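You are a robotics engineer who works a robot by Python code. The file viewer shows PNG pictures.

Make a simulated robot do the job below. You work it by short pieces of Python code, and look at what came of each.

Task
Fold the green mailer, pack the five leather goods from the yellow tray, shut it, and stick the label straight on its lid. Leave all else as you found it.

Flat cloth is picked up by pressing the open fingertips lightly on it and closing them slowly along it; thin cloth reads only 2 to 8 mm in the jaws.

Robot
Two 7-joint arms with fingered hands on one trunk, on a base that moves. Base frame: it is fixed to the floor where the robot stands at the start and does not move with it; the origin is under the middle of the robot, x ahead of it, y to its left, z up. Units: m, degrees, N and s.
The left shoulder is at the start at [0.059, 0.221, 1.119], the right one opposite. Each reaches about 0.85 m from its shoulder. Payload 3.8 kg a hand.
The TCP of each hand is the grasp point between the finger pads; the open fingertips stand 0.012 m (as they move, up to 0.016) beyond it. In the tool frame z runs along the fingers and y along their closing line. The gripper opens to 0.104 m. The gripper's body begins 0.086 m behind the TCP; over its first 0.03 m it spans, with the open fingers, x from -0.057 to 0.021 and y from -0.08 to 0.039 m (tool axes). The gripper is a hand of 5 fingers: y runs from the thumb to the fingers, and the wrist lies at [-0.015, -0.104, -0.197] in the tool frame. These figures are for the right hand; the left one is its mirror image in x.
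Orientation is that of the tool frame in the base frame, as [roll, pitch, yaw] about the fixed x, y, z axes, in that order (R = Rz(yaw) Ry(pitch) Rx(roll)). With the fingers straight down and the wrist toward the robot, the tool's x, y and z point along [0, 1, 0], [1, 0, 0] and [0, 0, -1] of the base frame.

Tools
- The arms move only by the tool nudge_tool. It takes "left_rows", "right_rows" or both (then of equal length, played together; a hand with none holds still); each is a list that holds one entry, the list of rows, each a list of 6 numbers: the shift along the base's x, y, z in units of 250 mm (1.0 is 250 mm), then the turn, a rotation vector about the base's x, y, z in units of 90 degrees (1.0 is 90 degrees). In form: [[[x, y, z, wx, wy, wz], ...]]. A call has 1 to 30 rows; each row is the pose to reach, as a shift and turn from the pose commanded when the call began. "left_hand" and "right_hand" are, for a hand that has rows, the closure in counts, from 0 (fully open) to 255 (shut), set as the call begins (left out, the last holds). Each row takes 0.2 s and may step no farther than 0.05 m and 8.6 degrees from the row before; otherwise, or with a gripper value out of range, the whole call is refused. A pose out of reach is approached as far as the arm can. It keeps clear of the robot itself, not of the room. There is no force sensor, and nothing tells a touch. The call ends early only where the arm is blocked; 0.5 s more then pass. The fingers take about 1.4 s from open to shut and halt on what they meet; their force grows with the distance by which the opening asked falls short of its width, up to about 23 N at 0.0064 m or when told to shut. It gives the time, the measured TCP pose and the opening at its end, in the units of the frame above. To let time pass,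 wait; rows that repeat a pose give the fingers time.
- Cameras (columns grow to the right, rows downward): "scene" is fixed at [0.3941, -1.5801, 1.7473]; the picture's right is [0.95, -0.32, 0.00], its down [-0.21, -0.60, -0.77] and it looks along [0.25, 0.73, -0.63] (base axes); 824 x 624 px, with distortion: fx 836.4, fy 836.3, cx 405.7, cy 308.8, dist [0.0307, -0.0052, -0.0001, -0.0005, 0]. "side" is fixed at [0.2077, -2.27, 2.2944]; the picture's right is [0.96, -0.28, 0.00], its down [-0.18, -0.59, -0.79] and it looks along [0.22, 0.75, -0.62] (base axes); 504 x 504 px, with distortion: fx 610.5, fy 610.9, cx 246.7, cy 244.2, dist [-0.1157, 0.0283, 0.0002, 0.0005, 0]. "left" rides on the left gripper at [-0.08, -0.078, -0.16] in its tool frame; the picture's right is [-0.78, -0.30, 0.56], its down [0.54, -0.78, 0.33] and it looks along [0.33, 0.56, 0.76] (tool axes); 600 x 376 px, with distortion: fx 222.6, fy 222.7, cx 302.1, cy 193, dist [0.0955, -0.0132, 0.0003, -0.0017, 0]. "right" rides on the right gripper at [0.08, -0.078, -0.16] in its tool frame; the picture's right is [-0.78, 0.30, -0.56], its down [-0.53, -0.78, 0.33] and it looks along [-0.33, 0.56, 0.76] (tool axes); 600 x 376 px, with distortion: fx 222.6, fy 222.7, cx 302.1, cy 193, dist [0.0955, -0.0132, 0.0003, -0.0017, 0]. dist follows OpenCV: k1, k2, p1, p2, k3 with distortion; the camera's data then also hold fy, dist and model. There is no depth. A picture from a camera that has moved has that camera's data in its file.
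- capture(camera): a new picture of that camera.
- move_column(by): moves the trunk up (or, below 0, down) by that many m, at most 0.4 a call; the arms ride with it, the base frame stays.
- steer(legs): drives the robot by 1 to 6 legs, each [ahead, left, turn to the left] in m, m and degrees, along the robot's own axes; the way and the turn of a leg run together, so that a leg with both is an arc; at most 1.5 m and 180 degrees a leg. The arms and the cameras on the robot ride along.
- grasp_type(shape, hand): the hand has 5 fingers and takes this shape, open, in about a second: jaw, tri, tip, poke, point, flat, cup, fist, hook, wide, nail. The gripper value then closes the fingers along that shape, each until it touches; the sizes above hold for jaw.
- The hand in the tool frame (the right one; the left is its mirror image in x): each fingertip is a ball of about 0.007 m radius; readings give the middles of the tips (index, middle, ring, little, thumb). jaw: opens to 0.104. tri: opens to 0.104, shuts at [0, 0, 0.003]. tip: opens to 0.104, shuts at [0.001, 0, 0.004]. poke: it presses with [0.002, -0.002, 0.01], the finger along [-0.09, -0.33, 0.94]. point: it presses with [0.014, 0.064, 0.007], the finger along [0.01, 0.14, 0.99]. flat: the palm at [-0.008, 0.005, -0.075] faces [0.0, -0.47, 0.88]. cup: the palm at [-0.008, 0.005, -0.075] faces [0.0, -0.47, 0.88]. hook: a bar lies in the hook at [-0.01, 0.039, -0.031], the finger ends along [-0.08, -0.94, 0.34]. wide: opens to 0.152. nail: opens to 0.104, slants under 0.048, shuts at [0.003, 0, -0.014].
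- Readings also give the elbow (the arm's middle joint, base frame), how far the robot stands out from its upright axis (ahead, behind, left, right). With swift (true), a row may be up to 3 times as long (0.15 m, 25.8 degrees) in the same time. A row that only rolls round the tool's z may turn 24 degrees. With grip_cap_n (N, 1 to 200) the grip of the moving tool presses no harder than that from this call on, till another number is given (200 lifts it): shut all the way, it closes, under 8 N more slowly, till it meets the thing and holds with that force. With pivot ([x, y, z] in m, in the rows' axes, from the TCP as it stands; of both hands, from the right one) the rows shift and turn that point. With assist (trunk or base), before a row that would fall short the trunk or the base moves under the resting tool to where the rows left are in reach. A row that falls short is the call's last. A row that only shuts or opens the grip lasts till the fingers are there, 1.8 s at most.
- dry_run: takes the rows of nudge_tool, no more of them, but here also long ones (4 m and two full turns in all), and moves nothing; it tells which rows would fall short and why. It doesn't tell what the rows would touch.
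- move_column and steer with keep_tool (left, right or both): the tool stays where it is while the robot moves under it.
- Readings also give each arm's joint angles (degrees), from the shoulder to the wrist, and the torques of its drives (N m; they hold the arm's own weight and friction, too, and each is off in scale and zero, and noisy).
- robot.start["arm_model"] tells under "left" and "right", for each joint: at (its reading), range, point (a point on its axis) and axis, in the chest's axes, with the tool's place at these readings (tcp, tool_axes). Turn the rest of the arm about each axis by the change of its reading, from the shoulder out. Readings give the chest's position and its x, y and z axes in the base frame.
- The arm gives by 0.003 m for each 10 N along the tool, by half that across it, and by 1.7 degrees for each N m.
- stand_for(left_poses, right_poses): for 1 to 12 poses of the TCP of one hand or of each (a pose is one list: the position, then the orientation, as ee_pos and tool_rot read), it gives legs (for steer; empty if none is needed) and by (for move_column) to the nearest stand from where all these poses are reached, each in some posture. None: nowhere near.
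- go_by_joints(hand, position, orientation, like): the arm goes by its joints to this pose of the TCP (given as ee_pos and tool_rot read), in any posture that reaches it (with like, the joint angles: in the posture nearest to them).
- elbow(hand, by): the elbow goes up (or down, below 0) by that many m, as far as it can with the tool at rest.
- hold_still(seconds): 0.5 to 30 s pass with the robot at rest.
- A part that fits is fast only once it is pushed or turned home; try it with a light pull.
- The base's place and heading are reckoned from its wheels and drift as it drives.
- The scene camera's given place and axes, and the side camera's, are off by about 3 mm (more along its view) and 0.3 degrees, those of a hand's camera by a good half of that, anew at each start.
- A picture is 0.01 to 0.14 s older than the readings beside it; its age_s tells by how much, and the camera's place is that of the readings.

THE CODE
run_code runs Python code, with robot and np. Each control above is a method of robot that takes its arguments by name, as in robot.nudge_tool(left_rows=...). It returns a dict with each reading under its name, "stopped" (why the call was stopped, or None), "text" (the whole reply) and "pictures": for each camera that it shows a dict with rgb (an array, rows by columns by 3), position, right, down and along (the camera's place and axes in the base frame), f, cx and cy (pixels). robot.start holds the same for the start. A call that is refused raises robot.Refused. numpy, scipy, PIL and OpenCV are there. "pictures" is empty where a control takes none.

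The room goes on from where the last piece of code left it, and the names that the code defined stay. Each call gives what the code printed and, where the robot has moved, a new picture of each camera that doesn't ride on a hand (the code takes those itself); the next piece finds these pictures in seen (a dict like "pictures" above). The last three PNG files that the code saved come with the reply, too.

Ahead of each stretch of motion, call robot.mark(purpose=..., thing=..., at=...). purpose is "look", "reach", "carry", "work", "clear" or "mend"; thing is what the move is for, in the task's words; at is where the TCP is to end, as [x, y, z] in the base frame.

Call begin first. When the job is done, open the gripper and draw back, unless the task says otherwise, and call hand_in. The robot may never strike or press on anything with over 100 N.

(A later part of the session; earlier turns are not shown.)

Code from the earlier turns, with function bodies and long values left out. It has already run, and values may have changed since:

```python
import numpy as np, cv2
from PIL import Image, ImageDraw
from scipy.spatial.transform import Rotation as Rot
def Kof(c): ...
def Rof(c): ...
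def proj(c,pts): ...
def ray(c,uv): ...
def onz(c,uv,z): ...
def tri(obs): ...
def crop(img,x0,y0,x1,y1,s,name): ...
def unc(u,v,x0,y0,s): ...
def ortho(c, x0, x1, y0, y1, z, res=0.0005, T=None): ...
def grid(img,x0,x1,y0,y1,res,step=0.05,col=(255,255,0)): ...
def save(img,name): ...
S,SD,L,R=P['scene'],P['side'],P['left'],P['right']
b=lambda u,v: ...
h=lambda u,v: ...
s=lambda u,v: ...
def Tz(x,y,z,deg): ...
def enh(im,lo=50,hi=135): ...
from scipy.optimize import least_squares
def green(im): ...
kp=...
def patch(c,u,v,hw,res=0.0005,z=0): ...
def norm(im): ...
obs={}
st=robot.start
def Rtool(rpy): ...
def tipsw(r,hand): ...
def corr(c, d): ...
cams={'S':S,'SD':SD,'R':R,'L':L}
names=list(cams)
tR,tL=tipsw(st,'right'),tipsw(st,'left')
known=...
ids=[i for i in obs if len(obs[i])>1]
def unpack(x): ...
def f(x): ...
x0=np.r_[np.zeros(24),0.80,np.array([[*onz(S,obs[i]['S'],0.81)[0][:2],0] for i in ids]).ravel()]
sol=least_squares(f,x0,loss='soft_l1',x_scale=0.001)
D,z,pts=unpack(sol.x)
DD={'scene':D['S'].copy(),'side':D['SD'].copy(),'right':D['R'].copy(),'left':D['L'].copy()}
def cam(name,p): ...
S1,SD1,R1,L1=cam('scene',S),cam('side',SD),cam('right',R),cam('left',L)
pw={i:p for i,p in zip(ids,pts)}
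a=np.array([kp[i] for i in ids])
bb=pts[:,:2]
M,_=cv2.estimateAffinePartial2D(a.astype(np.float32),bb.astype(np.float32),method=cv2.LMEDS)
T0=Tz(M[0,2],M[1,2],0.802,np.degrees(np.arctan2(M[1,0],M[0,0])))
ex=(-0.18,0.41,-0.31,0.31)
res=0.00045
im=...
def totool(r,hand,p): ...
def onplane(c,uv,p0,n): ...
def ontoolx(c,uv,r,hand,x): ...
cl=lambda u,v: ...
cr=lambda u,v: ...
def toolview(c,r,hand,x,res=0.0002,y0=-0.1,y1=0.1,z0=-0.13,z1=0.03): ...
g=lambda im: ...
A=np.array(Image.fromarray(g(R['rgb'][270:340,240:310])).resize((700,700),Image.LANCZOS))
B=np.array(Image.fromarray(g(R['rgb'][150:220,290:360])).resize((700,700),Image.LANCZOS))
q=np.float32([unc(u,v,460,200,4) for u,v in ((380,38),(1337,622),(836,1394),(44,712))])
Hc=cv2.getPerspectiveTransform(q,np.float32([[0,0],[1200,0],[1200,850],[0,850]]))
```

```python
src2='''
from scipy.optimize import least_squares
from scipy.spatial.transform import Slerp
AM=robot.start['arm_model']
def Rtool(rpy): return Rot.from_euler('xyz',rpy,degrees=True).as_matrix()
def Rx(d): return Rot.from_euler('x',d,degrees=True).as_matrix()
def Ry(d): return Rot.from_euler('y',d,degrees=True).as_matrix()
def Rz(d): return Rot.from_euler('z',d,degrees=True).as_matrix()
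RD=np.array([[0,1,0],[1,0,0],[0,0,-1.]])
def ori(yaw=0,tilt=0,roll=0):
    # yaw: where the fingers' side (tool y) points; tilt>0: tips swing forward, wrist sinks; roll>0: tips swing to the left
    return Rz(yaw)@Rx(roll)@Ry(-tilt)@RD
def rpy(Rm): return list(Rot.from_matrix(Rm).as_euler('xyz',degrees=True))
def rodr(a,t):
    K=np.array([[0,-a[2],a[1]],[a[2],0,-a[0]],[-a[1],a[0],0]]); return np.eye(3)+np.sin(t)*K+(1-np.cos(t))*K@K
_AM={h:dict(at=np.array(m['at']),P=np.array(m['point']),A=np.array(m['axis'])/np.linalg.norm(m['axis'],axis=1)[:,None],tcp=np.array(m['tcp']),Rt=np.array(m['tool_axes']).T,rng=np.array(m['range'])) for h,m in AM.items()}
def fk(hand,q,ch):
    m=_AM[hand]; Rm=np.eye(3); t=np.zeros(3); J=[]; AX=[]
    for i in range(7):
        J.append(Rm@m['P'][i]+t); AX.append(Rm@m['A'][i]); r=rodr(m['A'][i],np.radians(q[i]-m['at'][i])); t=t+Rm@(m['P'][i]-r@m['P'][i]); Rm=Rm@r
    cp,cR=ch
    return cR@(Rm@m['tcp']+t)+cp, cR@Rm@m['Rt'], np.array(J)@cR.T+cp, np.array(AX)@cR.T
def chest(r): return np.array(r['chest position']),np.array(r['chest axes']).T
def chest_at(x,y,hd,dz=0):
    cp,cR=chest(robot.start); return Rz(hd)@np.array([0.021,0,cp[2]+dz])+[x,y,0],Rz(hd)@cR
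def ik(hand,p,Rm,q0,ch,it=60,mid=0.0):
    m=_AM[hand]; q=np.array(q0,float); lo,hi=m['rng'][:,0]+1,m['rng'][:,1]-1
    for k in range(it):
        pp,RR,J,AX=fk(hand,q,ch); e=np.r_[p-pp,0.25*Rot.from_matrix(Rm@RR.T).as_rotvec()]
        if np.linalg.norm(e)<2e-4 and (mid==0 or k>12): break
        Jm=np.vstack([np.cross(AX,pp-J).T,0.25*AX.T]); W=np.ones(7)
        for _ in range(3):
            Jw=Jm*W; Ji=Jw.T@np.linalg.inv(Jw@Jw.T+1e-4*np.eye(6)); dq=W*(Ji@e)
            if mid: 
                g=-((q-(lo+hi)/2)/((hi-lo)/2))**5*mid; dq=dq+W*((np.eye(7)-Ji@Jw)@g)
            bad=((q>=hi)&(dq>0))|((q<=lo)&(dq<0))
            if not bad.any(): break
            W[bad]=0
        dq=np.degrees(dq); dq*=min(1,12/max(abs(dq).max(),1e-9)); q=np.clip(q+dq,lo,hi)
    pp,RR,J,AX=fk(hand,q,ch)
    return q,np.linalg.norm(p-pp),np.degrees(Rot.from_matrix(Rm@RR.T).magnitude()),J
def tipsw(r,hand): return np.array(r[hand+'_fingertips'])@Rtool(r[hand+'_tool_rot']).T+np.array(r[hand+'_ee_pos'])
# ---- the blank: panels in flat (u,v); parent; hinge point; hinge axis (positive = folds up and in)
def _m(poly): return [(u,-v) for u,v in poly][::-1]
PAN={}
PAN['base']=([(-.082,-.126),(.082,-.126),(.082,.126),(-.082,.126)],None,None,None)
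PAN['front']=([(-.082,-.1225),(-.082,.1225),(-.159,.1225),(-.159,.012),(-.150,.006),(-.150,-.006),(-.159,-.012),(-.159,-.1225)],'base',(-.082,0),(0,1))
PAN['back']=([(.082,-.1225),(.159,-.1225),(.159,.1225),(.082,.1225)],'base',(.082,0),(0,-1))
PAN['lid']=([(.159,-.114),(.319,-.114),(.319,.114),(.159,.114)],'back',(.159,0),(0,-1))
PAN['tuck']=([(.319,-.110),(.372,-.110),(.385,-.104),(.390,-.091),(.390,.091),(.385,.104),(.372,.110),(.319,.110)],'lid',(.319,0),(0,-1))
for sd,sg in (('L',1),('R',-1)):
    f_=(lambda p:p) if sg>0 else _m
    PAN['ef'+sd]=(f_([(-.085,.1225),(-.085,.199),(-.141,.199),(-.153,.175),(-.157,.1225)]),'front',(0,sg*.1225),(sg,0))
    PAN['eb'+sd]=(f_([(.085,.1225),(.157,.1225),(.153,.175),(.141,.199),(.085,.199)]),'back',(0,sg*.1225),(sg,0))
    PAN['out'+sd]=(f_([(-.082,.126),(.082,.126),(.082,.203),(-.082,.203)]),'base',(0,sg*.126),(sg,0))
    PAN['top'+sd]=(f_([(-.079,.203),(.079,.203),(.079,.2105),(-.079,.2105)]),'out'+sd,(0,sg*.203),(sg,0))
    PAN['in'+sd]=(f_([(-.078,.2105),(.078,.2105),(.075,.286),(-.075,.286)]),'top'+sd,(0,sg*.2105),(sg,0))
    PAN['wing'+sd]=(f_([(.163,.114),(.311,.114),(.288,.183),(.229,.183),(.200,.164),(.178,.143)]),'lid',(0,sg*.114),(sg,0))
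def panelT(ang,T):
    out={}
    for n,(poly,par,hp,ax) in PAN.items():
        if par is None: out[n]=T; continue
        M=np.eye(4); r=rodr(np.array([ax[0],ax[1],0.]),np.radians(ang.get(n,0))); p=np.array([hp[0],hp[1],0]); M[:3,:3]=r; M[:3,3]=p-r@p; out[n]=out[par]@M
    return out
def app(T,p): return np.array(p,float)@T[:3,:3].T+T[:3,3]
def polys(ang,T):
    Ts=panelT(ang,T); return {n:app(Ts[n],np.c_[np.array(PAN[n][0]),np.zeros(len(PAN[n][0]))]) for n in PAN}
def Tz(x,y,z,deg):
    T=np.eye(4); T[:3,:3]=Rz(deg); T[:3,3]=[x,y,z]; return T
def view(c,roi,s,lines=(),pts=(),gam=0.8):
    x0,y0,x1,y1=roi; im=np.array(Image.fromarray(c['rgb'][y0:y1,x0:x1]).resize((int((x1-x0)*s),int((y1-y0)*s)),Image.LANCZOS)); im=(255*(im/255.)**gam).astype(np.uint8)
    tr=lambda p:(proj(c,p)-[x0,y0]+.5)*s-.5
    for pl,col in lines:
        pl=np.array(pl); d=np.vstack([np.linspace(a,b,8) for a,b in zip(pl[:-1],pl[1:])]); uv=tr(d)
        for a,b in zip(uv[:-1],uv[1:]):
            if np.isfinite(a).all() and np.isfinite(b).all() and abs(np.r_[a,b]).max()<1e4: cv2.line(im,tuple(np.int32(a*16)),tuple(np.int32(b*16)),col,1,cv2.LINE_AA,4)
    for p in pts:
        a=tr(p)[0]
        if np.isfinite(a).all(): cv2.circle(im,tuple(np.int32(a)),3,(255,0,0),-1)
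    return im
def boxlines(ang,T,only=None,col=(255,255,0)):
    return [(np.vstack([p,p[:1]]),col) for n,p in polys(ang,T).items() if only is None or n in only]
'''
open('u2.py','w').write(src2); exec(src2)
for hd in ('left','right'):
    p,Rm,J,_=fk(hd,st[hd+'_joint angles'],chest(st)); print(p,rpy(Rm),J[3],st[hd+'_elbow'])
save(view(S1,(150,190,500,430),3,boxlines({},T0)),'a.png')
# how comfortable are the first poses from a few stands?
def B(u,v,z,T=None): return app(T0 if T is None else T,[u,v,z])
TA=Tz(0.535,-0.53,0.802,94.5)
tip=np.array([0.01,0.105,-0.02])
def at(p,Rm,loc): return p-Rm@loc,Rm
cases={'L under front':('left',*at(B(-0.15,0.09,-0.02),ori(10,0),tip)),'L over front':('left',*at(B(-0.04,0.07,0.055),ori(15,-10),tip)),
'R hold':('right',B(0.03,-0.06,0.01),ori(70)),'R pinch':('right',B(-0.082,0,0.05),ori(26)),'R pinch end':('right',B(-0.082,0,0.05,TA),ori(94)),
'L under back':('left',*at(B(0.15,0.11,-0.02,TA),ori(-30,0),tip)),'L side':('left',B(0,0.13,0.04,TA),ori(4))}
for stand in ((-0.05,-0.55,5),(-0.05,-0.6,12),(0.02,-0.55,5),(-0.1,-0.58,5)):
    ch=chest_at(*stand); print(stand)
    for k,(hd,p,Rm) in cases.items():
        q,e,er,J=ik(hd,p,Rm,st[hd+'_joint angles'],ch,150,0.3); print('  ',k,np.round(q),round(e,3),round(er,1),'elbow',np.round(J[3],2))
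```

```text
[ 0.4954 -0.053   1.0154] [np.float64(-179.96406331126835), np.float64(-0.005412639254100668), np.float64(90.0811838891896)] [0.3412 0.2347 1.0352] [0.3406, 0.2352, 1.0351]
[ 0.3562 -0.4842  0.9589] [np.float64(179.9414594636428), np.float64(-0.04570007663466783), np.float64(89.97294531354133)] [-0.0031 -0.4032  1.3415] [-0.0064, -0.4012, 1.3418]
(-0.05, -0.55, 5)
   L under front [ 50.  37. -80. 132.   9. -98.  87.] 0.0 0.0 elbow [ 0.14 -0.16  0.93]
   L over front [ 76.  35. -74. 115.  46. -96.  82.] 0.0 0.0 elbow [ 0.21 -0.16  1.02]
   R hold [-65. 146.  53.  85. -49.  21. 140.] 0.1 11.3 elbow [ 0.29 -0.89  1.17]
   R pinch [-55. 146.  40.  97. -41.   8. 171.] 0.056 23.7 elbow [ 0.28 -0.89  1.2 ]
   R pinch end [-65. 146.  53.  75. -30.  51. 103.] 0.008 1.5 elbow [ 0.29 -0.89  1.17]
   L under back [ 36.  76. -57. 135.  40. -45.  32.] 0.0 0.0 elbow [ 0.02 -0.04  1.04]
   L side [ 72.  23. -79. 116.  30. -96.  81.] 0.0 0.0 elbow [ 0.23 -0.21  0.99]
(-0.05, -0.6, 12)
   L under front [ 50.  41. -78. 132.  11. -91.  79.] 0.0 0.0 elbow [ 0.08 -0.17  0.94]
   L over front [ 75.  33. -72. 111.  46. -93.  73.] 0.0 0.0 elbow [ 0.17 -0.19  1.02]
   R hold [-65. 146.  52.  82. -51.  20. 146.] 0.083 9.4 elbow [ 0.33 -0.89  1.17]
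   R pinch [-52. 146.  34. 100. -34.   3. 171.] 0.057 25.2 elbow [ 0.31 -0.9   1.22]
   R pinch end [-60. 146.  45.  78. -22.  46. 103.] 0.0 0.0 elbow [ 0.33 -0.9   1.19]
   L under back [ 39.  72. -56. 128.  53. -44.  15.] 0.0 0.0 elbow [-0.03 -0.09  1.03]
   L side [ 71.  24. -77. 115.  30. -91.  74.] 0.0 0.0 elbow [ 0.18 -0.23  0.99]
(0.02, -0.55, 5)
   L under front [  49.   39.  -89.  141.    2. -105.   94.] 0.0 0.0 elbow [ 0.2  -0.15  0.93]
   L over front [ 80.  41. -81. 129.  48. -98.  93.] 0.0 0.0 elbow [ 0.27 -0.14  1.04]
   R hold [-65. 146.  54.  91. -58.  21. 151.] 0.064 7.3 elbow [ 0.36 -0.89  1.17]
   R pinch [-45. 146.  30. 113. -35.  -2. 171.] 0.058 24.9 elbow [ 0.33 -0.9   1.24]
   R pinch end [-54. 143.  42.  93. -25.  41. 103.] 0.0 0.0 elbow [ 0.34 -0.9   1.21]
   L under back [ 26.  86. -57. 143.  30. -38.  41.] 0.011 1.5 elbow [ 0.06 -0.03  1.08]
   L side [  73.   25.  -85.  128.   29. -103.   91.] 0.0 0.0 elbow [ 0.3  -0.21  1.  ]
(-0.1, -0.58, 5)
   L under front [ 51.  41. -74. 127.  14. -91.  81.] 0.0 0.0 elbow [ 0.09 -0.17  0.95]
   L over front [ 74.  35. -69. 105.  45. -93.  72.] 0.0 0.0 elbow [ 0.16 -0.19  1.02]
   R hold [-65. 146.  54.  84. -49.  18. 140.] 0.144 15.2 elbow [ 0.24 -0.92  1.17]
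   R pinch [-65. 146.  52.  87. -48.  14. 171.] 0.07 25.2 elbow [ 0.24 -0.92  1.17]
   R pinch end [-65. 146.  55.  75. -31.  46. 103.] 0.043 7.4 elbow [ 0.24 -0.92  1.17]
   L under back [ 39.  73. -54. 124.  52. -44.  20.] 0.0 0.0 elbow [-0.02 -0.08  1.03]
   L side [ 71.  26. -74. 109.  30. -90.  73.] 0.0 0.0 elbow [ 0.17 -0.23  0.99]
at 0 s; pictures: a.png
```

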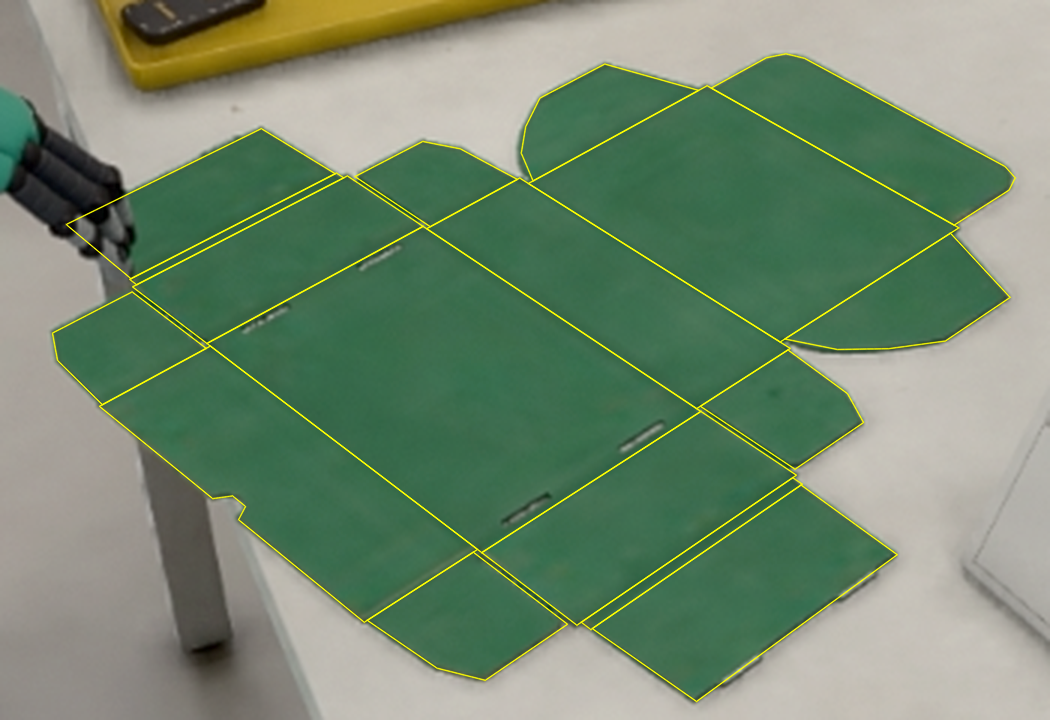

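```python
def ikbest(hd,p,Rm,ch,seeds=([50,40,-70,110,20,-70,70],[40,60,-50,110,30,-50,20],[60,30,-60,90,60,-70,0],[30,70,-40,110,100,-40,-60])):
    best=None
    for s_ in seeds:
        q,e,er,J=ik(hd,p,Rm,s_,ch,120,0.3); rg=_AM[hd]['rng']; mg=np.minimum(q-rg[:,0],rg[:,1]-q).min()
        sc=e*1000+er-min(mg,40)*0.1
        if best is None or sc<best[0]: best=(sc,q,e,er,J,mg)
    return best[1:]
for stand in ((-0.05,-0.58,8,0),(-0.05,-0.58,8,0.1),(0.0,-0.58,8,0.15)):
    ch=chest_at(*stand); print(stand)
    for k,(hd,p,Rm) in cases.items():
        q,e,er,J,mg=ikbest(hd,p,Rm,ch); print('  ',k,np.round(q),round(e,3),round(er,1),'margin',round(mg),'elbow',np.round(J[3],2),'wrist',np.round(J[5],2))
print(robot.stand_for(right_poses=[list(cases['R hold'][1])+rpy(cases['R hold'][2])],left_poses=[list(cases['L under front'][1])+rpy(cases['L under front'][2])]))
crop(SD['rgb'],0,50,190,390,3.5,'a.png')
```

```text
(-0.05, -0.58, 8, 0)
   L under front [ 17.  28. -50. 133.  -8. -94.  56.] 0.0 0.0 margin 11 elbow [ 0.01 -0.23  0.85] wrist [ 0.21 -0.48  0.96]
   L over front [ 76.  36. -74. 114.  46. -94.  78.] 0.0 0.0 margin 21 elbow [ 0.19 -0.17  1.02] wrist [ 0.35 -0.46  1.07]
   R hold [ 83.   4. -64.  28.  87. -59. -49.] 0.0 0.0 margin 26 elbow [ 0.32 -0.74  1.05] wrist [ 0.62 -0.61  1.01]
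   R pinch [ 73.  26. -69.  97.  40. -74.  48.] 0.0 0.0 margin 41 elbow [ 0.3  -0.86  1.  ] wrist [ 0.43 -0.56  1.05]
   R pinch end [ 78.  36. -66.  73. 100. -73. -57.] 0.0 0.0 margin 42 elbow [ 0.3  -0.91  1.03] wrist [ 0.56 -0.71  1.05]
   L under back [ 50.  78. -70. 131.  46. -40.  27.] 0.0 0.0 margin 13 elbow [ 0.   -0.07  1.06] wrist [ 0.23 -0.28  0.96]
   L side [ 69.  25. -76. 117.  28. -95.  76.] 0.0 0.0 margin 20 elbow [ 0.2  -0.22  0.98] wrist [ 0.3  -0.53  1.04]
(-0.05, -0.58, 8, 0.1)
   L under front [  3.  22. -45. 119. -18. -75.  53.] 0.0 0.0 margin 25 elbow [-0.04 -0.26  0.94] wrist [ 0.21 -0.48  0.96]
   L over front [ 60.  34. -72. 108.  31. -87.  74.] 0.0 0.0 margin 28 elbow [ 0.16 -0.19  1.06] wrist [ 0.35 -0.46  1.07]
   R hold [ 74.  -3. -52.  16.  78. -52. -61.] 0.021 0.7 margin 14 elbow [ 0.3  -0.72  1.11] wrist [ 0.6  -0.61  1.01]
   R pinch [ 63.  24. -71.  90.  30. -64.  48.] 0.0 0.0 margin 47 elbow [ 0.28 -0.85  1.06] wrist [ 0.43 -0.56  1.05]
   R pinch end [ 65.  30. -59.  65.  92. -69. -66.] 0.0 0.0 margin 46 elbow [ 0.28 -0.88  1.08] wrist [ 0.56 -0.71  1.05]
   L under back [ 43.  69. -77. 118.  32. -31.  31.] 0.0 0.0 margin 26 elbow [ 0.02 -0.08  1.11] wrist [ 0.23 -0.28  0.96]
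   L side [ 53.  24. -75. 109.  13. -85.  72.] 0.0 0.0 margin 30 elbow [ 0.16 -0.23  1.02] wrist [ 0.3  -0.53  1.04]
(0.0, -0.58, 8, 0.15)
   L under front [-10.  20. -41. 116. -28. -64.  54.] 0.0 0.0 margin 28 elbow [-0.06 -0.28  1.  ] wrist [ 0.21 -0.48  0.96]
   L over front [ 50.  37. -72. 113.  22. -85.  78.] 0.0 0.0 margin 30 elbow [ 0.17 -0.18  1.08] wrist [ 0.35 -0.46  1.07]
   R hold [ 69.   4. -70.  28.  92. -45. -56.] 0.0 0.0 margin 26 elbow [ 0.34 -0.75  1.13] wrist [ 0.62 -0.61  1.01]
   R pinch [ 55.  25. -74.  95.  21. -64.  54.] 0.0 0.0 margin 48 elbow [ 0.3  -0.86  1.08] wrist [ 0.43 -0.56  1.05]
   R pinch end [ 58.  36. -62.  75.  90. -62. -63.] 0.0 0.0 margin 53 elbow [ 0.31 -0.91  1.11] wrist [ 0.56 -0.71  1.05]
   L under back [ 15.  66. -57. 116.  21. -28.  29.] 0.0 0.0 margin 28 elbow [ 0.02 -0.09  1.13] wrist [ 0.23 -0.28  0.96]
   L side [ 17.  14. -52. 112. -14. -81.  50.] 0.0 0.0 margin 32 elbow [ 0.08 -0.3   0.98] wrist [ 0.3  -0.53  1.04]
{'stopped': None, 'text': 'legs: [[0.0, -0.375, 0.0], [0.0, 0.0, 30.0]]\nby: 0.0', 'legs': [[0.0, -0.375, 0.0], [0.0, 0.0, 30.0]], 'by': 0.0, 'pictures': {}}
at 0 s; pictures: scene, side, a.png
```

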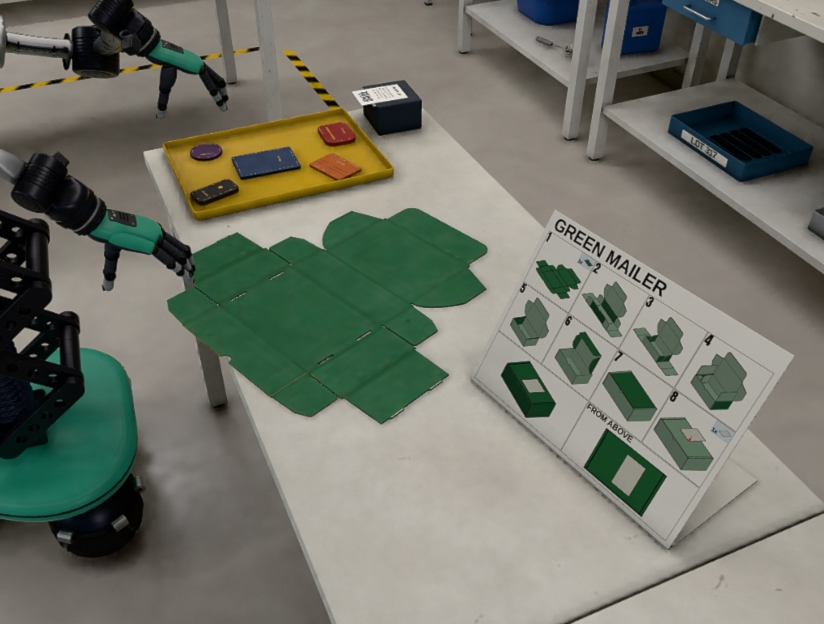

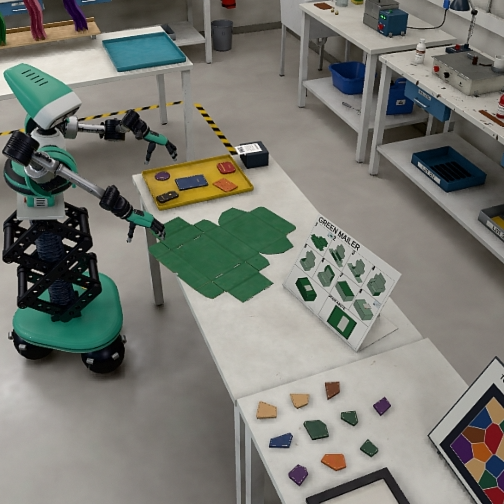

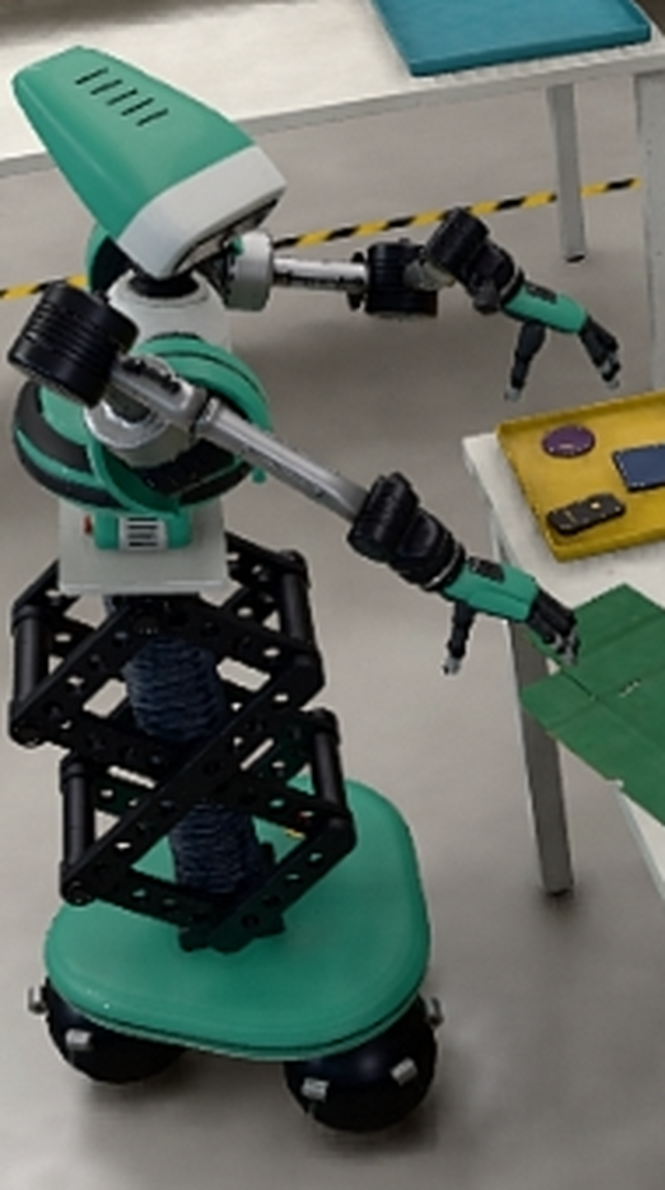

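```python
A=view(S1,(0,190,160,480),3); Bm=view(SD1,(10,180,130,330),5.8)
hh=max(A.shape[0],Bm.shape[0]); pad=lambda im:np.pad(im,((0,hh-im.shape[0]),(0,0),(0,0)))
save(np.hstack([pad(A),pad(Bm)]),'a.png')
for a_,b_ in (((70,318),(91.5,254)),((38,226),(83,209))): print(tri([(S1,a_),(SD1,b_)]))
cc=lambda u,v:unc(u,v,140,60,5)
for nm,a_,b_ in (('label far right',cc(1340,190),h(548,287)),('label near right',cc(1113,227),None),('blk top far right',cc(1408,200),h(557,268)),('key stud',cc(402,636),h(839,606)),('blue corner',cc(508,588),h(777,567)),('orange',cc(992,597),h(773,340)),('tray rim NR',cc(280,766),h(1024,643)),('tray rim FR',cc(1266,543),h(738,255))):
    if b_ is not None: print(nm,tri([(S1,a_),(L1,b_)]))
```

```text
(array([0.1379, 0.1425, 0.4399]), [array([-0.2, -1.2]), array([0.1, 0.6])])
(array([0.1392, 0.1293, 0.7142]), [array([ 0.2, -1.3]), array([-0.1,  0.6])])
label far right (array([0.9972, 0.1372, 0.8749]), [array([-0.1,  0.5]), array([-0.4, -0.2])])
blk top far right (array([1.0258, 0.1234, 0.8702]), [array([-0.2,  1.1]), array([-0.9, -0.5])])
key stud (array([ 0.5252, -0.0132,  0.816 ]), [array([-0.,  0.]), array([-0., -0.])])
blue corner (array([0.5757, 0.0223, 0.8093]), [array([-0.1,  0.1]), array([-0.1, -0.1])])
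orange (array([ 0.7701, -0.0581,  0.812 ]), [array([-0.1,  0.2]), array([-0.1, -0.1])])
tray rim NR (array([ 0.4616, -0.1031,  0.82  ]), [array([-0.1,  0. ]), array([-0.1, -0.1])])
tray rim FR (array([ 0.891 , -0.0668,  0.8185]), [array([-0.4,  0.8]), array([-0.7, -0.5])])
at 0 s; pictures: a.png
```

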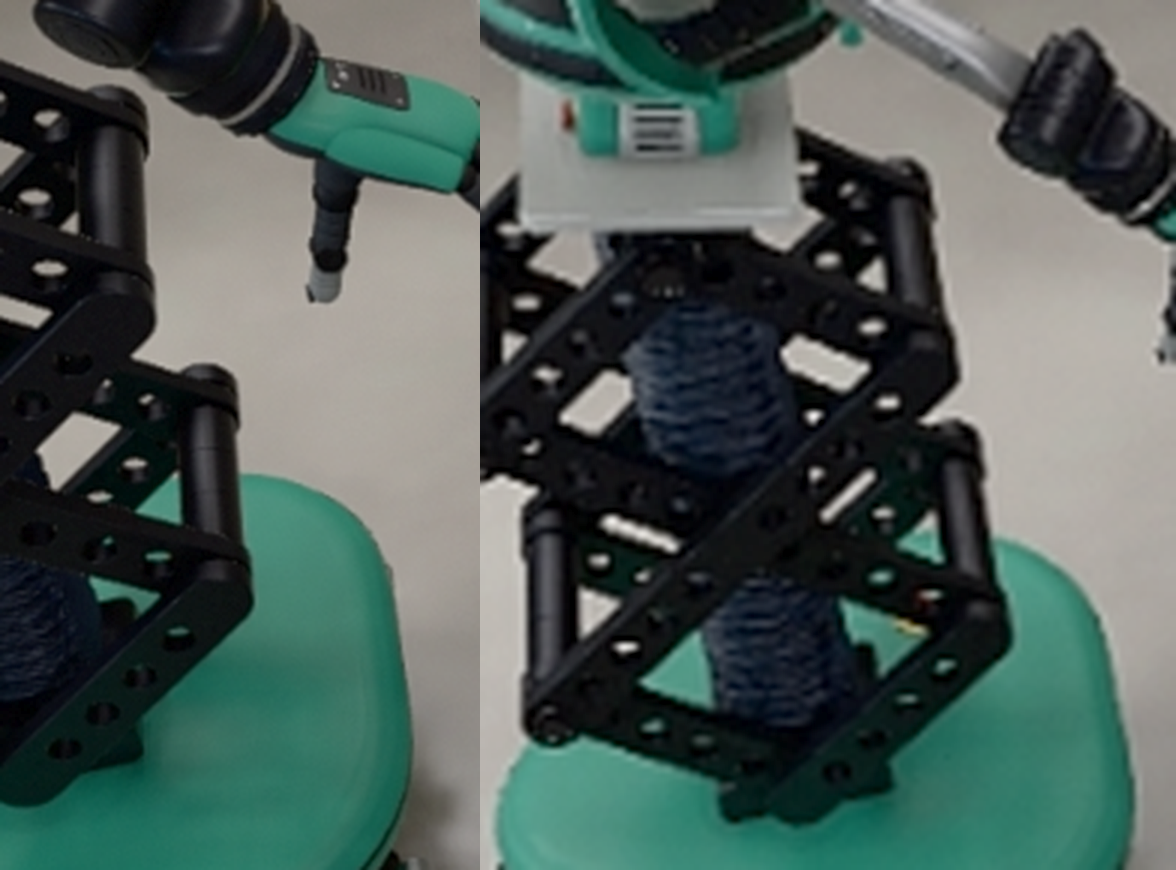

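```python
src3='''
HANDS=('left','right')
class G: pass
G.C=np.eye(4); G.cmd={}; G.r=robot.start; G.log=[]
def rd2true(p,Rm): return app(G.C,p),G.C[:3,:3]@Rm
def true2rd(p,Rm):
    Ci=np.linalg.inv(G.C); return app(Ci,p),Ci[:3,:3]@Rm
def meas(h,r=None):
    r=r or G.r; return rd2true(np.array(r[h+'_ee_pos']),Rtool(r[h+'_tool_rot']))
def cur(h): return rd2true(*G.cmd[h])
def tips(h,r=None):
    r=r or G.r; p,Rm=meas(h,r); return np.array(r[h+'_fingertips'])@Rm.T+p
def sync(r,hands=HANDS):
    G.r=r
    for h in hands: G.cmd[h]=(np.array(r[h+'_ee_pos']),Rtool(r[h+'_tool_rot']))
def chestT():
    cp,cR=chest(G.r); return app(G.C,cp),G.C[:3,:3]@cR
def snap(name,raw=None):
    c=cam(name,raw if raw is not None else robot.capture(camera=name)['pictures'][name])
    if name in HANDS:
        c['position']=app(G.C,c['position'])
        for k in ('right','down','along'): c[k]=G.C[:3,:3]@c[k]
    return c
def ang(Ra,Rb): return np.degrees(Rot.from_matrix(Rb@Ra.T).magnitude())
def seg(a,b,v=0.04,w=7.5,n=None):
    n=n or max(1,int(np.ceil(max(np.linalg.norm(b[0]-a[0])/v,ang(a[1],b[1])/w)-1e-6)))
    rv=Rot.from_matrix(b[1]@a[1].T).as_rotvec()
    return [(a[0]+(b[0]-a[0])*k/n,Rot.from_rotvec(rv*k/n).as_matrix()@a[1]) for k in range(1,n+1)]
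def path(start,*wps):
    # wps: (pos,R[,step[,turn]]); one flowing path, resampled at even time steps
    P=[(np.array(start[0],float),start[1])]; T=[0.]
    for w in wps:
        b=(np.array(w[0],float),w[1] if w[1] is not None else P[-1][1]); v=w[2] if len(w)>2 else 0.04; om=w[3] if len(w)>3 else 7.5
        T.append(T[-1]+max(np.linalg.norm(b[0]-P[-1][0])/v,ang(P[-1][1],b[1])/om,1e-4)); P.append(b)
    n=max(1,int(np.ceil(T[-1]-1e-6))); ts=np.minimum(np.arange(1,n+1)*T[-1]/n,T[-1])
    sl=Slerp(T,Rot.from_matrix([p[1] for p in P])); pp=np.array([p[0] for p in P])
    return [(np.array([np.interp(t,T,pp[:,k]) for k in range(3)]),sl(t).as_matrix()) for t in ts]
def rows(h,poses):
    p0,R0=G.cmd[h]; out=[]
    for p,Rm in poses:
        p,Rm=true2rd(p,Rm); out.append([float(x) for x in np.r_[(p-p0)/0.25,np.degrees(Rot.from_matrix(Rm@R0.T).as_rotvec())/90]])
    return [out]
def _pad(left,right):
    if left and right:
        n=max(len(left),len(right)); left=left+[left[-1]]*(n-len(left)); right=right+[right[-1]]*(n-len(right))
    return left,right
def dry(left=None,right=None):
    left,right=_pad(left,right); kw={}
    for h,ps in (('left',left),('right',right)):
        if ps:
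            if len(ps)>30: ps=[ps[int(round(i))] for i in np.linspace(0,len(ps)-1,30)]
            kw[h+'_rows']=rows(h,ps)
    r=robot.dry_run(**kw); print('dry:',r['text'][:700]); return r
def status(hands=HANDS):
    r=G.r
    for h in hands:
        p,Rm=meas(h); pc,Rc=cur(h)
        print(' ',h,'t',r['t'],'p',np.round(p,4),'off mm',np.round((p-pc)*1e3,1),'deg %.1f'%ang(Rc,Rm),'gap',r[h+'_finger_gap'],'q',np.round(r[h+'_joint angles']).astype(int))
def go(left=None,right=None,lh=None,rh=None,quiet=False,**kw):
    left,right=_pad(left,right); n=len(left or right); k=int(np.ceil(n/30)); m=int(np.ceil(n/k))
    for i in range(0,n,m):
        a=dict(kw)
        for h,ps,g in (('left',left,lh),('right',right,rh)):
            if ps:
                a[h+'_rows']=rows(h,ps[i:i+m])
                if g is not None: a[h+'_hand']=int(g)
        r=robot.nudge_tool(**a); G.r=r; G.log.append({k_:v for k_,v in r.items() if k_!='pictures'})
        if r['stopped']:
            print('STOPPED',r['stopped']); sync(r,[h for h,ps in (('left',left),('right',right)) if ps]); status(); raise RuntimeError('stopped')
        for h,ps in (('left',left),('right',right)):
            if ps: G.cmd[h]=true2rd(*ps[i:i+m][-1])
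    if not quiet: status([h for h,ps in (('left',left),('right',right)) if ps])
    return r
def mark(purpose,thing,p): robot.mark(purpose=purpose,thing=thing,at=[float(round(x,4)) for x in true2rd(np.array(p,float),np.eye(3))[0]])
def shape(h,s):
    r=robot.grasp_type(shape=s,hand=h); G.r=r; print(h,s,r['stopped'],r[h+'_fingertips']); return r
def at(p,Rm,loc): return np.array(p,float)-Rm@np.array(loc,float),Rm
'''
open('u3.py','w').write(src3); exec(src3); sync(robot.start)
mark('reach','green mailer',[0.48,-0.51,1.116])
r=robot.move_column(by=0.10); print(r['stopped'],r['chest position'],r['chest axes'],r['trunk travel left (down, up)'])
# an arc: way and turn together
th=np.radians(10-0.2); d=Rz(-0.2)[:2,:2]@np.array([-0.02,-0.548]); 
Ma=np.array([[np.sin(th),-(1-np.cos(th))],[1-np.cos(th),np.sin(th)]])/th; leg=np.linalg.solve(Ma,d); print(leg)
r=robot.steer(legs=[[float(leg[0]),float(leg[1]),9.8]]); print(r['text']); sync(r)
```

```text
None [-0.0111, 0.0001, 1.2293] [[0.9978, 0.0, -0.0657], [0.0, 1.0, 0.0005], [0.0657, -0.0005, 0.9978]] [-0.3, 0.156]
[-0.0687 -0.5447]
t: 6.0
left_ee_pos: [0.4727, -0.5198, 1.1146]
left_tool_rot: [-180.0, 0.0, 99.2]
left_finger_gap: 0.104
left_shape: jaw
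left_fingertips: [[-0.0063, 0.0579, 0.0026], [0.0108, 0.0593, 0.004], [0.028, 0.0604, 0.0008], [0.0431, 0.0568, -0.0193], [0.0005, -0.0598, 0.002]]
left_joint angles: [64.0, -1.0, -44.9, 98.1, 17.2, -114.7, 50.0]
left_joint torques: [8.89, -1.47, 3.53, 3.63, -0.67, 1.0, 0.13]
left_elbow: [0.2332, -0.3094, 1.1053]
right_ee_pos: [0.4027, -0.9689, 1.059]
right_tool_rot: [-179.9, -0.1, 99.3]
right_finger_gap: 0.1039
right_shape: jaw
right_fingertips: [[0.0065, 0.0578, 0.0029], [-0.0113, 0.0582, 0.0049], [-0.0282, 0.0587, -0.0007], [-0.0427, 0.0571, -0.0191], [0.0006, -0.0595, 0.0016]]
right_joint angles: [13.3, 146.5, -46.5, 121.5, -0.5, 16.4, 125.6]
right_joint torques: [2.4, 11.29, 4.31, -4.93, 0.0, -0.59, 0.01]
right_elbow: [0.0469, -0.9389, 1.4597]
trunk travel left (down, up): [-0.301, 0.156]
robot x, y, heading: [-0.0252, -0.5497, 9.0]
stands out: [0.57, 0.33, 0.325, 0.548]
chest position: [-0.0356, -0.5496, 1.2299]
chest axes: [[0.9852, 0.1586, -0.0653], [-0.159, 0.9873, -0.0007], [0.0644, 0.0111, 0.9979]]
at 6 s; pictures: scene, side
```

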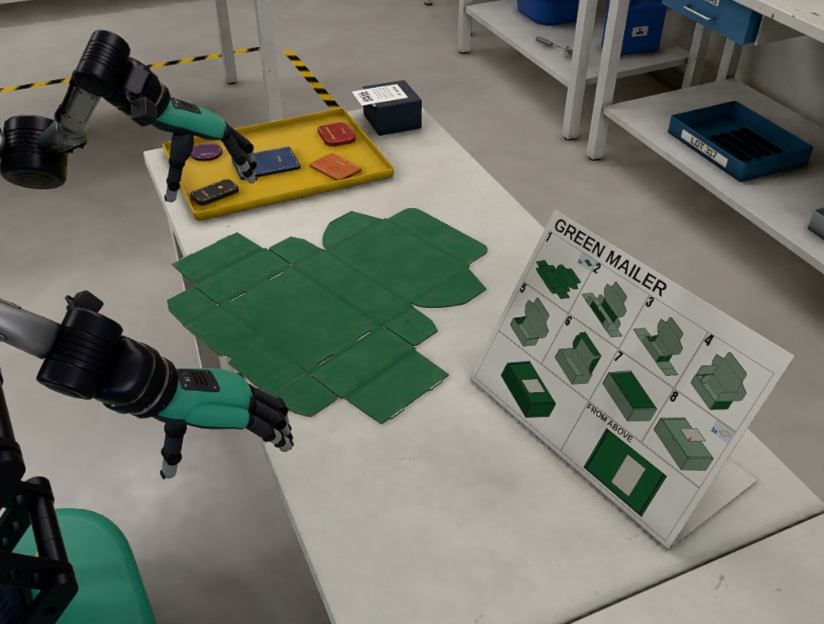

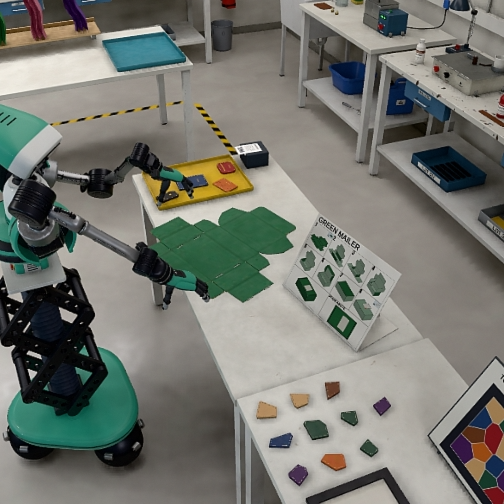

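```python
Lraw=robot.capture(camera='left')['pictures']['left']; Rraw=robot.capture(camera='right')['pictures']['right']
Lc,Rc=snap('left',Lraw),snap('right',Rraw); S2=snap('scene',seen['scene'])
save(np.vstack([view(Lc,(0,0,600,376),1.7,boxlines({},T0)),view(Rc,(0,0,600,376),1.7,boxlines({},T0))]),'a.png')
def match(cA,cB,T,kps,hw=0.02,sw=0.018,thr=0.85):
    out=[]
    for u,v in kps:
        t=ortho(cA,u-hw,u+hw,v-hw,v+hw,0,0.0005,T); im=ortho(cB,u-hw-sw,u+hw+sw,v-hw-sw,v+hw+sw,0,0.0005,T)
        if (t.max(2)<25).mean()>0.03: continue
        m=cv2.matchTemplate(norm(im),norm(t),cv2.TM_CCOEFF_NORMED); _,mx,_,(x,y)=cv2.minMaxLoc(m)
        if mx<thr or not(0<x<m.shape[1]-1 and 0<y<m.shape[0]-1) or (im[y:y+t.shape[0],x:x+t.shape[1]].max(2)<12).mean()>0.01: continue
        out.append((u,v,sw-y*0.0005,sw-x*0.0005,mx))
    return np.array(out)
for c in (Lc,Rc):
    m=match(S2,c,T0,kp+[(0.288,-0.183),(0.288,0.183)]); print(np.c_[m[:,:2],m[:,2:4]*1e3,m[:,4]])
```

```text
[[ -0.14     0.199   -6.5    -10.5      0.9567]
 [ -0.14    -0.199   -6.5     -9.       0.9954]
 [ -0.076    0.286   -4.     -10.       0.9664]
 [  0.075   -0.286   -7.5     -9.5      0.9906]
 [ -0.076   -0.286   -6.5     -9.       0.9916]
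 [  0.14    -0.199   -6.      -9.       0.9841]
 [  0.16     0.118   -5.5    -13.5      0.9387]
 [  0.16    -0.118   -6.     -10.5      0.8767]
 [  0.084   -0.2     -7.      -9.       0.9838]
 [  0.383   -0.102   -6.     -10.       0.9702]
 [  0.316   -0.112   -7.     -10.       0.9793]
 [ -0.084   -0.2     -6.      -9.5      0.9799]
 [  0.288   -0.183   -6.5    -10.       0.9808]]
[[-0.14   -0.199  -4.5    -7.      0.9958]
 [ 0.075  -0.286  -3.5    -7.5     0.9911]
 [-0.076  -0.286  -5.     -7.      0.9934]
 [ 0.14   -0.199  -1.5    -8.      0.9914]
 [ 0.043  -0.119  -2.5    -8.      0.9   ]
 [ 0.084  -0.2    -3.     -8.      0.9879]
 [-0.084  -0.2    -4.5    -7.      0.9931]]
at 6 s; pictures: a.png
```

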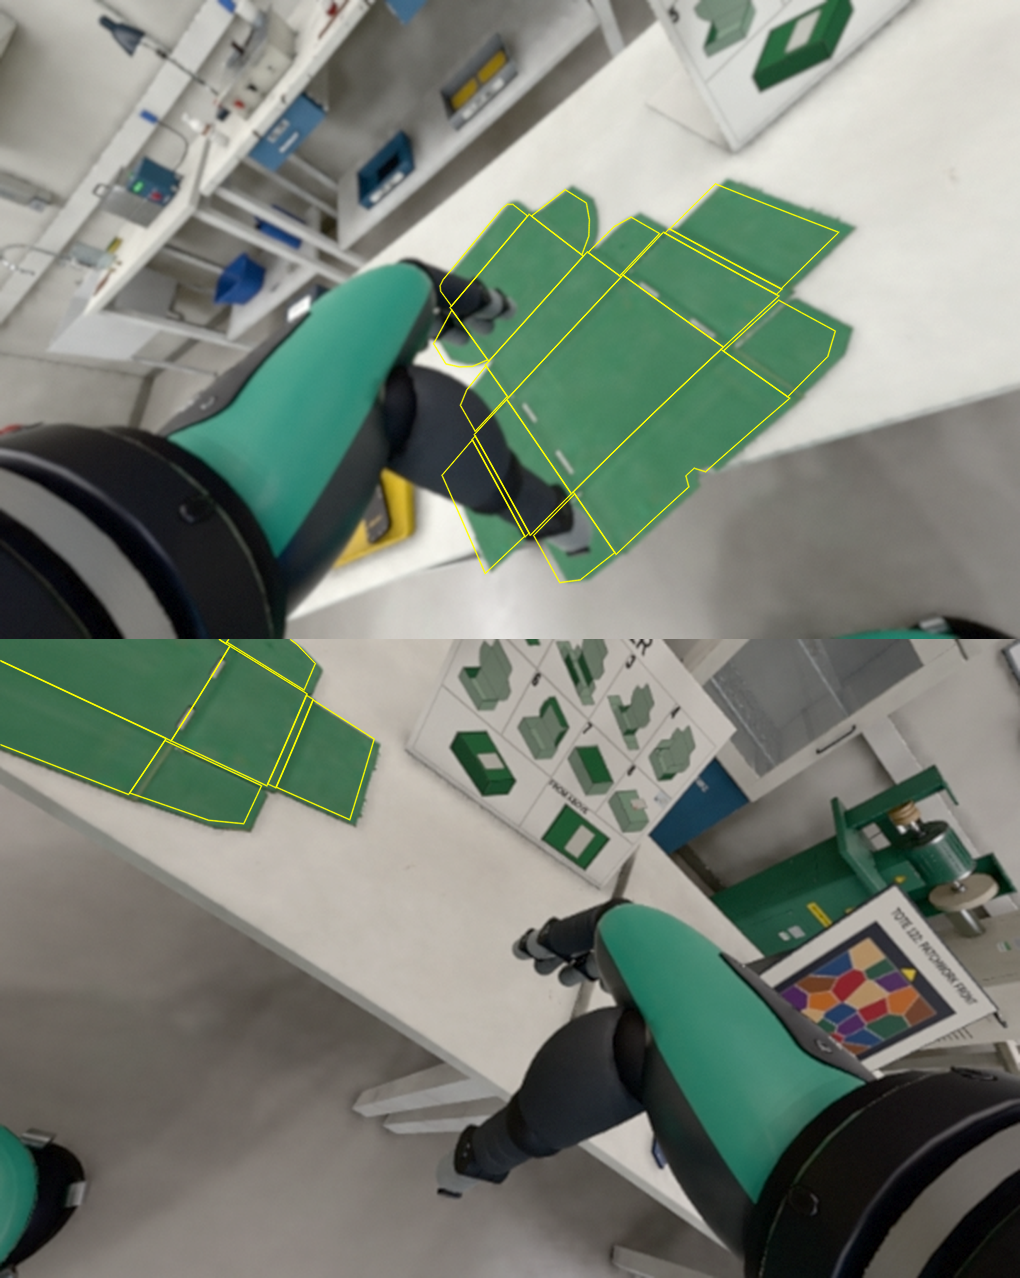

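```python
SD2=snap('side',seen['side'])
ims=[]
for hd in HANDS:
    for c,s_,w in ((S2,12,15),(SD2,18,10)):
        t=tips(hd)[4]; u,v=np.round(proj(c,t)[0]).astype(int); print(hd,u-w,v-w,s_)
        ims.append(view(c,(u-w,v-w,u+w,v+w),s_,pts=[t+[0.002,0.011,0]],gam=0.6))
save(np.hstack(ims),'a.png')
```

```text
left 157 186 12
left 150 196 18
right 153 465 12
right 155 299 18
at 6 s; pictures: a.png
```

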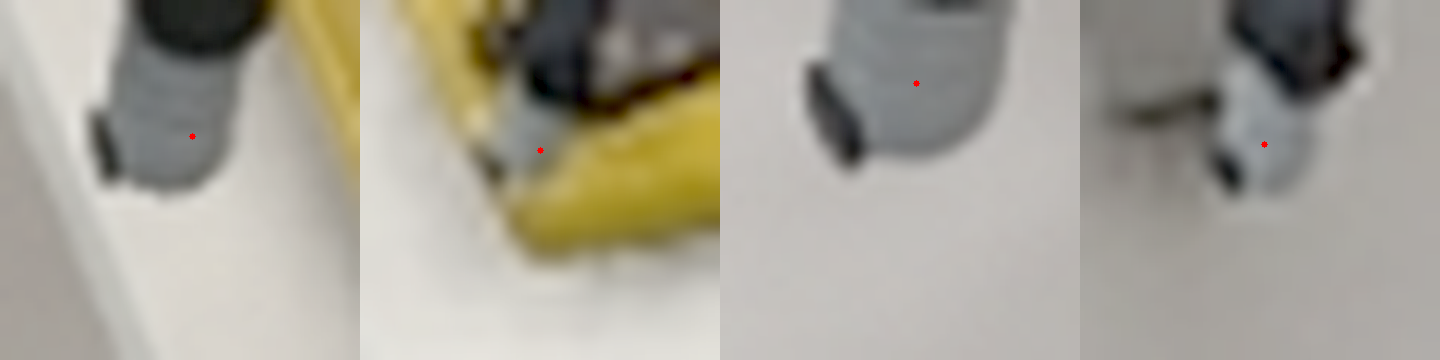

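```python
DB=dict(obs=[],known=[],pts={})   # obs: (camname, raw, stand, point id, uv)
nm={'S':'scene','SD':'side','R':'right','L':'left'}
for i in ids:
    DB['pts'][i]=pw[i][:2].copy()
    for n,uv in obs[i].items(): DB['obs'].append((nm[n],{k:v for k,v in cams[n].items() if k!='rgb'},0,i,uv))
for n,p,uv,sg in known: DB['known'].append((nm[n],{k:v for k,v in cams[n].items() if k!='rgb'},0,p,uv,sg))
def addmatches(name,raw,stand,T,kps,ref,**kw):
    c=snap(name,raw); m=match(ref,c,T,kps,**kw); rr={k:v for k,v in raw.items() if k!='rgb'}
    for u,v,du,dv,_ in m:
        pid=(round(T[0,3],4),u,v)
        if pid not in DB['pts']:
            DB['pts'][pid]=app(T,[u,v,0])[:2]; DB['obs'].append(('scene',{k:v for k,v in S.items() if k!='rgb'},0,pid,proj(ref,app(T,[u,v,0]))[0]))
        DB['obs'].append((name,rr,stand,pid,proj(c,app(T,[u+du,v+dv,0]))[0]))
    return len(m)
kp2=kp+[(0.288,-0.183),(0.288,0.183)]
print(addmatches('left',Lraw,1,T0,kp2,S2),addmatches('right',Rraw,1,T0,kp2,S2))
Sr={k:v for k,v in S.items() if k!='rgb'}
DB['known']+= [('scene',Sr,1,tipsw(G.r,'left')[4],unc(168,128,157,186,12),0.6),('scene',Sr,1,tipsw(G.r,'right')[4],unc(192,74,153,465,12),0.8)]
CN=['scene','side','right','left']; STANDS={1:np.array([0.002,0.011,0.])}
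def standT(x): 
    T=Tz(0,0,0,np.degrees(x[2])); c=np.array([0.5,-0.5,0]); T[:3,3]=c-T[:3,:3]@c+[x[0],x[1],0]; return T
def moved(c,T):
    o=dict(c); o['position']=app(T,c['position'])
    for k in ('right','down','along'): o[k]=T[:3,:3]@c[k]
    return o
def BA():
    pid=list(DB['pts']); pi={p:i for i,p in enumerate(pid)}; sk=list(STANDS); ns=len(sk)
    groups={}
    for n,raw,s_,p,uv in DB['obs']: groups.setdefault((n,tuple(raw['position']),s_),[raw,[],[]]); g=groups[(n,tuple(raw['position']),s_)]; g[1].append(pi[p]); g[2].append(uv)
    def f(x):
        D_={n:x[6*j:6*j+6] for j,n in enumerate(CN)}; z=x[24]; Ts={0:np.eye(4)}; Ts.update({k:standT(x[25+3*j:28+3*j]) for j,k in enumerate(sk)}); pts=x[25+3*ns:].reshape(-1,2); P3=np.c_[pts,np.full(len(pts),z)]; r=[]
        for n in CN:
            k=1 if n in('scene','side') else 0.6
            r+=[D_[n][:3]/(np.array([.003,.003,.006])*k),D_[n][3:]/np.radians(0.3*k)]
        for (n,_,s_),(raw,ii,uv) in groups.items():
            c=corr(raw,D_[n]); c=moved(c,Ts[s_]) if n in HANDS else c; r.append(((proj(c,P3[ii])-np.array(uv))/0.5).ravel())
        for n,raw,s_,p,uv,sg in DB['known']: r.append((proj(corr(raw,D_[n]),app(Ts[s_],p))[0]-uv)/sg)
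        if 'z' in DB: r.append([(z-DB['z'])/0.0005])
        return np.concatenate(r)
    x0=np.r_[np.concatenate([DD[n] for n in CN]),0.802,np.concatenate([STANDS[k] for k in sk]),np.array([DB['pts'][p] for p in pid]).ravel()]
    sol=least_squares(f,x0,loss='soft_l1',x_scale=0.001); x=sol.x
    for j,n in enumerate(CN): DD[n]=x[6*j:6*j+6].copy(); print(n,np.round(DD[n][:3]*1e3,1),np.round(np.degrees(DD[n][3:]),2))
    for j,k in enumerate(sk): STANDS[k]=x[25+3*j:28+3*j].copy(); print('stand',k,STANDS[k][:2]*1e3,np.degrees(STANDS[k][2]))
    for p,v in zip(pid,x[25+3*ns:].reshape(-1,2)): DB['pts'][p]=v
    print('z',x[24],'sd',np.sqrt(np.linalg.inv(sol.jac.T@sol.jac)[24,24]),'cost',sol.cost,len(sol.fun)); return x[24]
zb=BA(); G.C=standT(STANDS[1])
def rigid2(a,b):
    a=np.array(a); b=np.array(b); ca,cb=a.mean(0),b.mean(0); H=(a-ca).T@(b-cb); t=np.arctan2(H[0,1]-H[1,0],H[0,0]+H[1,1]); Rm=Rz(np.degrees(t))[:2,:2]; return (*(cb-Rm@ca),np.degrees(t))
x_,y_,a_=rigid2([kp[i] for i in ids],[DB['pts'][i] for i in ids]); print(x_,y_,a_); T0=Tz(x_,y_,zb,a_)
S1=cam('scene',S); print('edge',onz(S1,[(144,152),(240,395),(330,620)],zb-0.002))
```

```text
13 7
scene [-0.4  3.6 -3. ] [-0.25  0.26  0.28]
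side [-0.1 -0.1 -0.4] [0.05 0.02 0.07]
right [ 1.2 -1.8 -2. ] [-0.33  0.14 -0.17]
left [ 0.2  0.1 -2. ] [-0.12 -0.24  0.02]
stand 1 [0.5938 9.7658] 0.07653917231947595
z 0.8012476075548067 sd 0.0016456894807132746 cost 26.58790892145921 196
0.5863030789876861 -0.46287089904214374 25.80197311189846
edge [[ 0.3906  0.2211  0.7992]
 [ 0.452  -0.6202  0.7992]
 [ 0.4849 -1.0371  0.7992]]
at 6 s; pictures: none, as the robot has not moved
```

```python
BY=25.8
def B(u,v,z,T=None): return app(T0 if T is None else T,[u,v,z])
mark('reach','green mailer: front wall',B(-0.25,0.09,-0.02))
shape('left','flat')
Lc=snap('left'); S2=snap('scene')
save(np.hstack([view(S2,(100,50,330,230),3),np.pad(view(Lc,(120,60,420,330),2),((0,0),(0,0),(0,0)))]),'a.png')
ch=chestT()
pR=(B(0.03,-0.085,0.10),ori(20))
for nm_,pp in (('above',pR),('down',(B(0.03,-0.085,0.01),ori(20)))):
    q,e,er,J,mg=ikbest('right',*pp,ch); print(nm_,np.round(q),e,er,mg,J[3])
q1=ikbest('right',*pR,ch)[0]; q0=np.array(G.r['right_joint angles'])
for s_ in np.linspace(0,1,9):
    p,Rm,J,_=fk('right',q0+(q1-q0)*s_,ch); print(np.round(p,2),np.round(J[3],2),np.round(J[5],2))
```

```text
left flat None [[-0.011, 0.0933, -0.0197], [0.0108, 0.1012, -0.0133], [0.0317, 0.0943, -0.0201], [0.0541, 0.074, -0.0325], [-0.0494, 0.0511, -0.0441]]
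above [ 68.  21. -68.  62.  45. -57.  31.] 3.042791297746208e-06 0.0013927804029594797 44.25330175344438 [ 0.3091 -0.792   1.1156]
down [ 63.  15. -70.  49.  43. -45.  29.] 9.449752956966117e-06 0.0015163441115702808 38.42579414726373 [ 0.2986 -0.7638  1.0881]
[ 0.4  -0.96  1.06] [ 0.05 -0.93  1.46] [ 0.3  -0.99  1.26]
[ 0.47 -0.99  1.05] [ 0.05 -0.99  1.4 ] [ 0.32 -1.02  1.22]
[ 0.52 -1.    1.03] [ 0.06 -1.03  1.33] [ 0.35 -1.03  1.17]
[ 0.57 -1.    0.99] [ 0.09 -1.04  1.26] [ 0.39 -1.01  1.12]
[ 0.62 -0.96  0.95] [ 0.13 -1.03  1.19] [ 0.44 -0.97  1.08]
[ 0.65 -0.89  0.91] [ 0.18 -1.    1.14] [ 0.48 -0.9   1.05]
[ 0.68 -0.78  0.88] [ 0.23 -0.94  1.11] [ 0.53 -0.81  1.05]
[ 0.68 -0.65  0.88] [ 0.28 -0.87  1.1 ] [ 0.55 -0.69  1.06]
[ 0.65 -0.53  0.9 ] [ 0.31 -0.79  1.12] [ 0.56 -0.58  1.1 ]
at 7 s; pictures: scene, side, a.png
```

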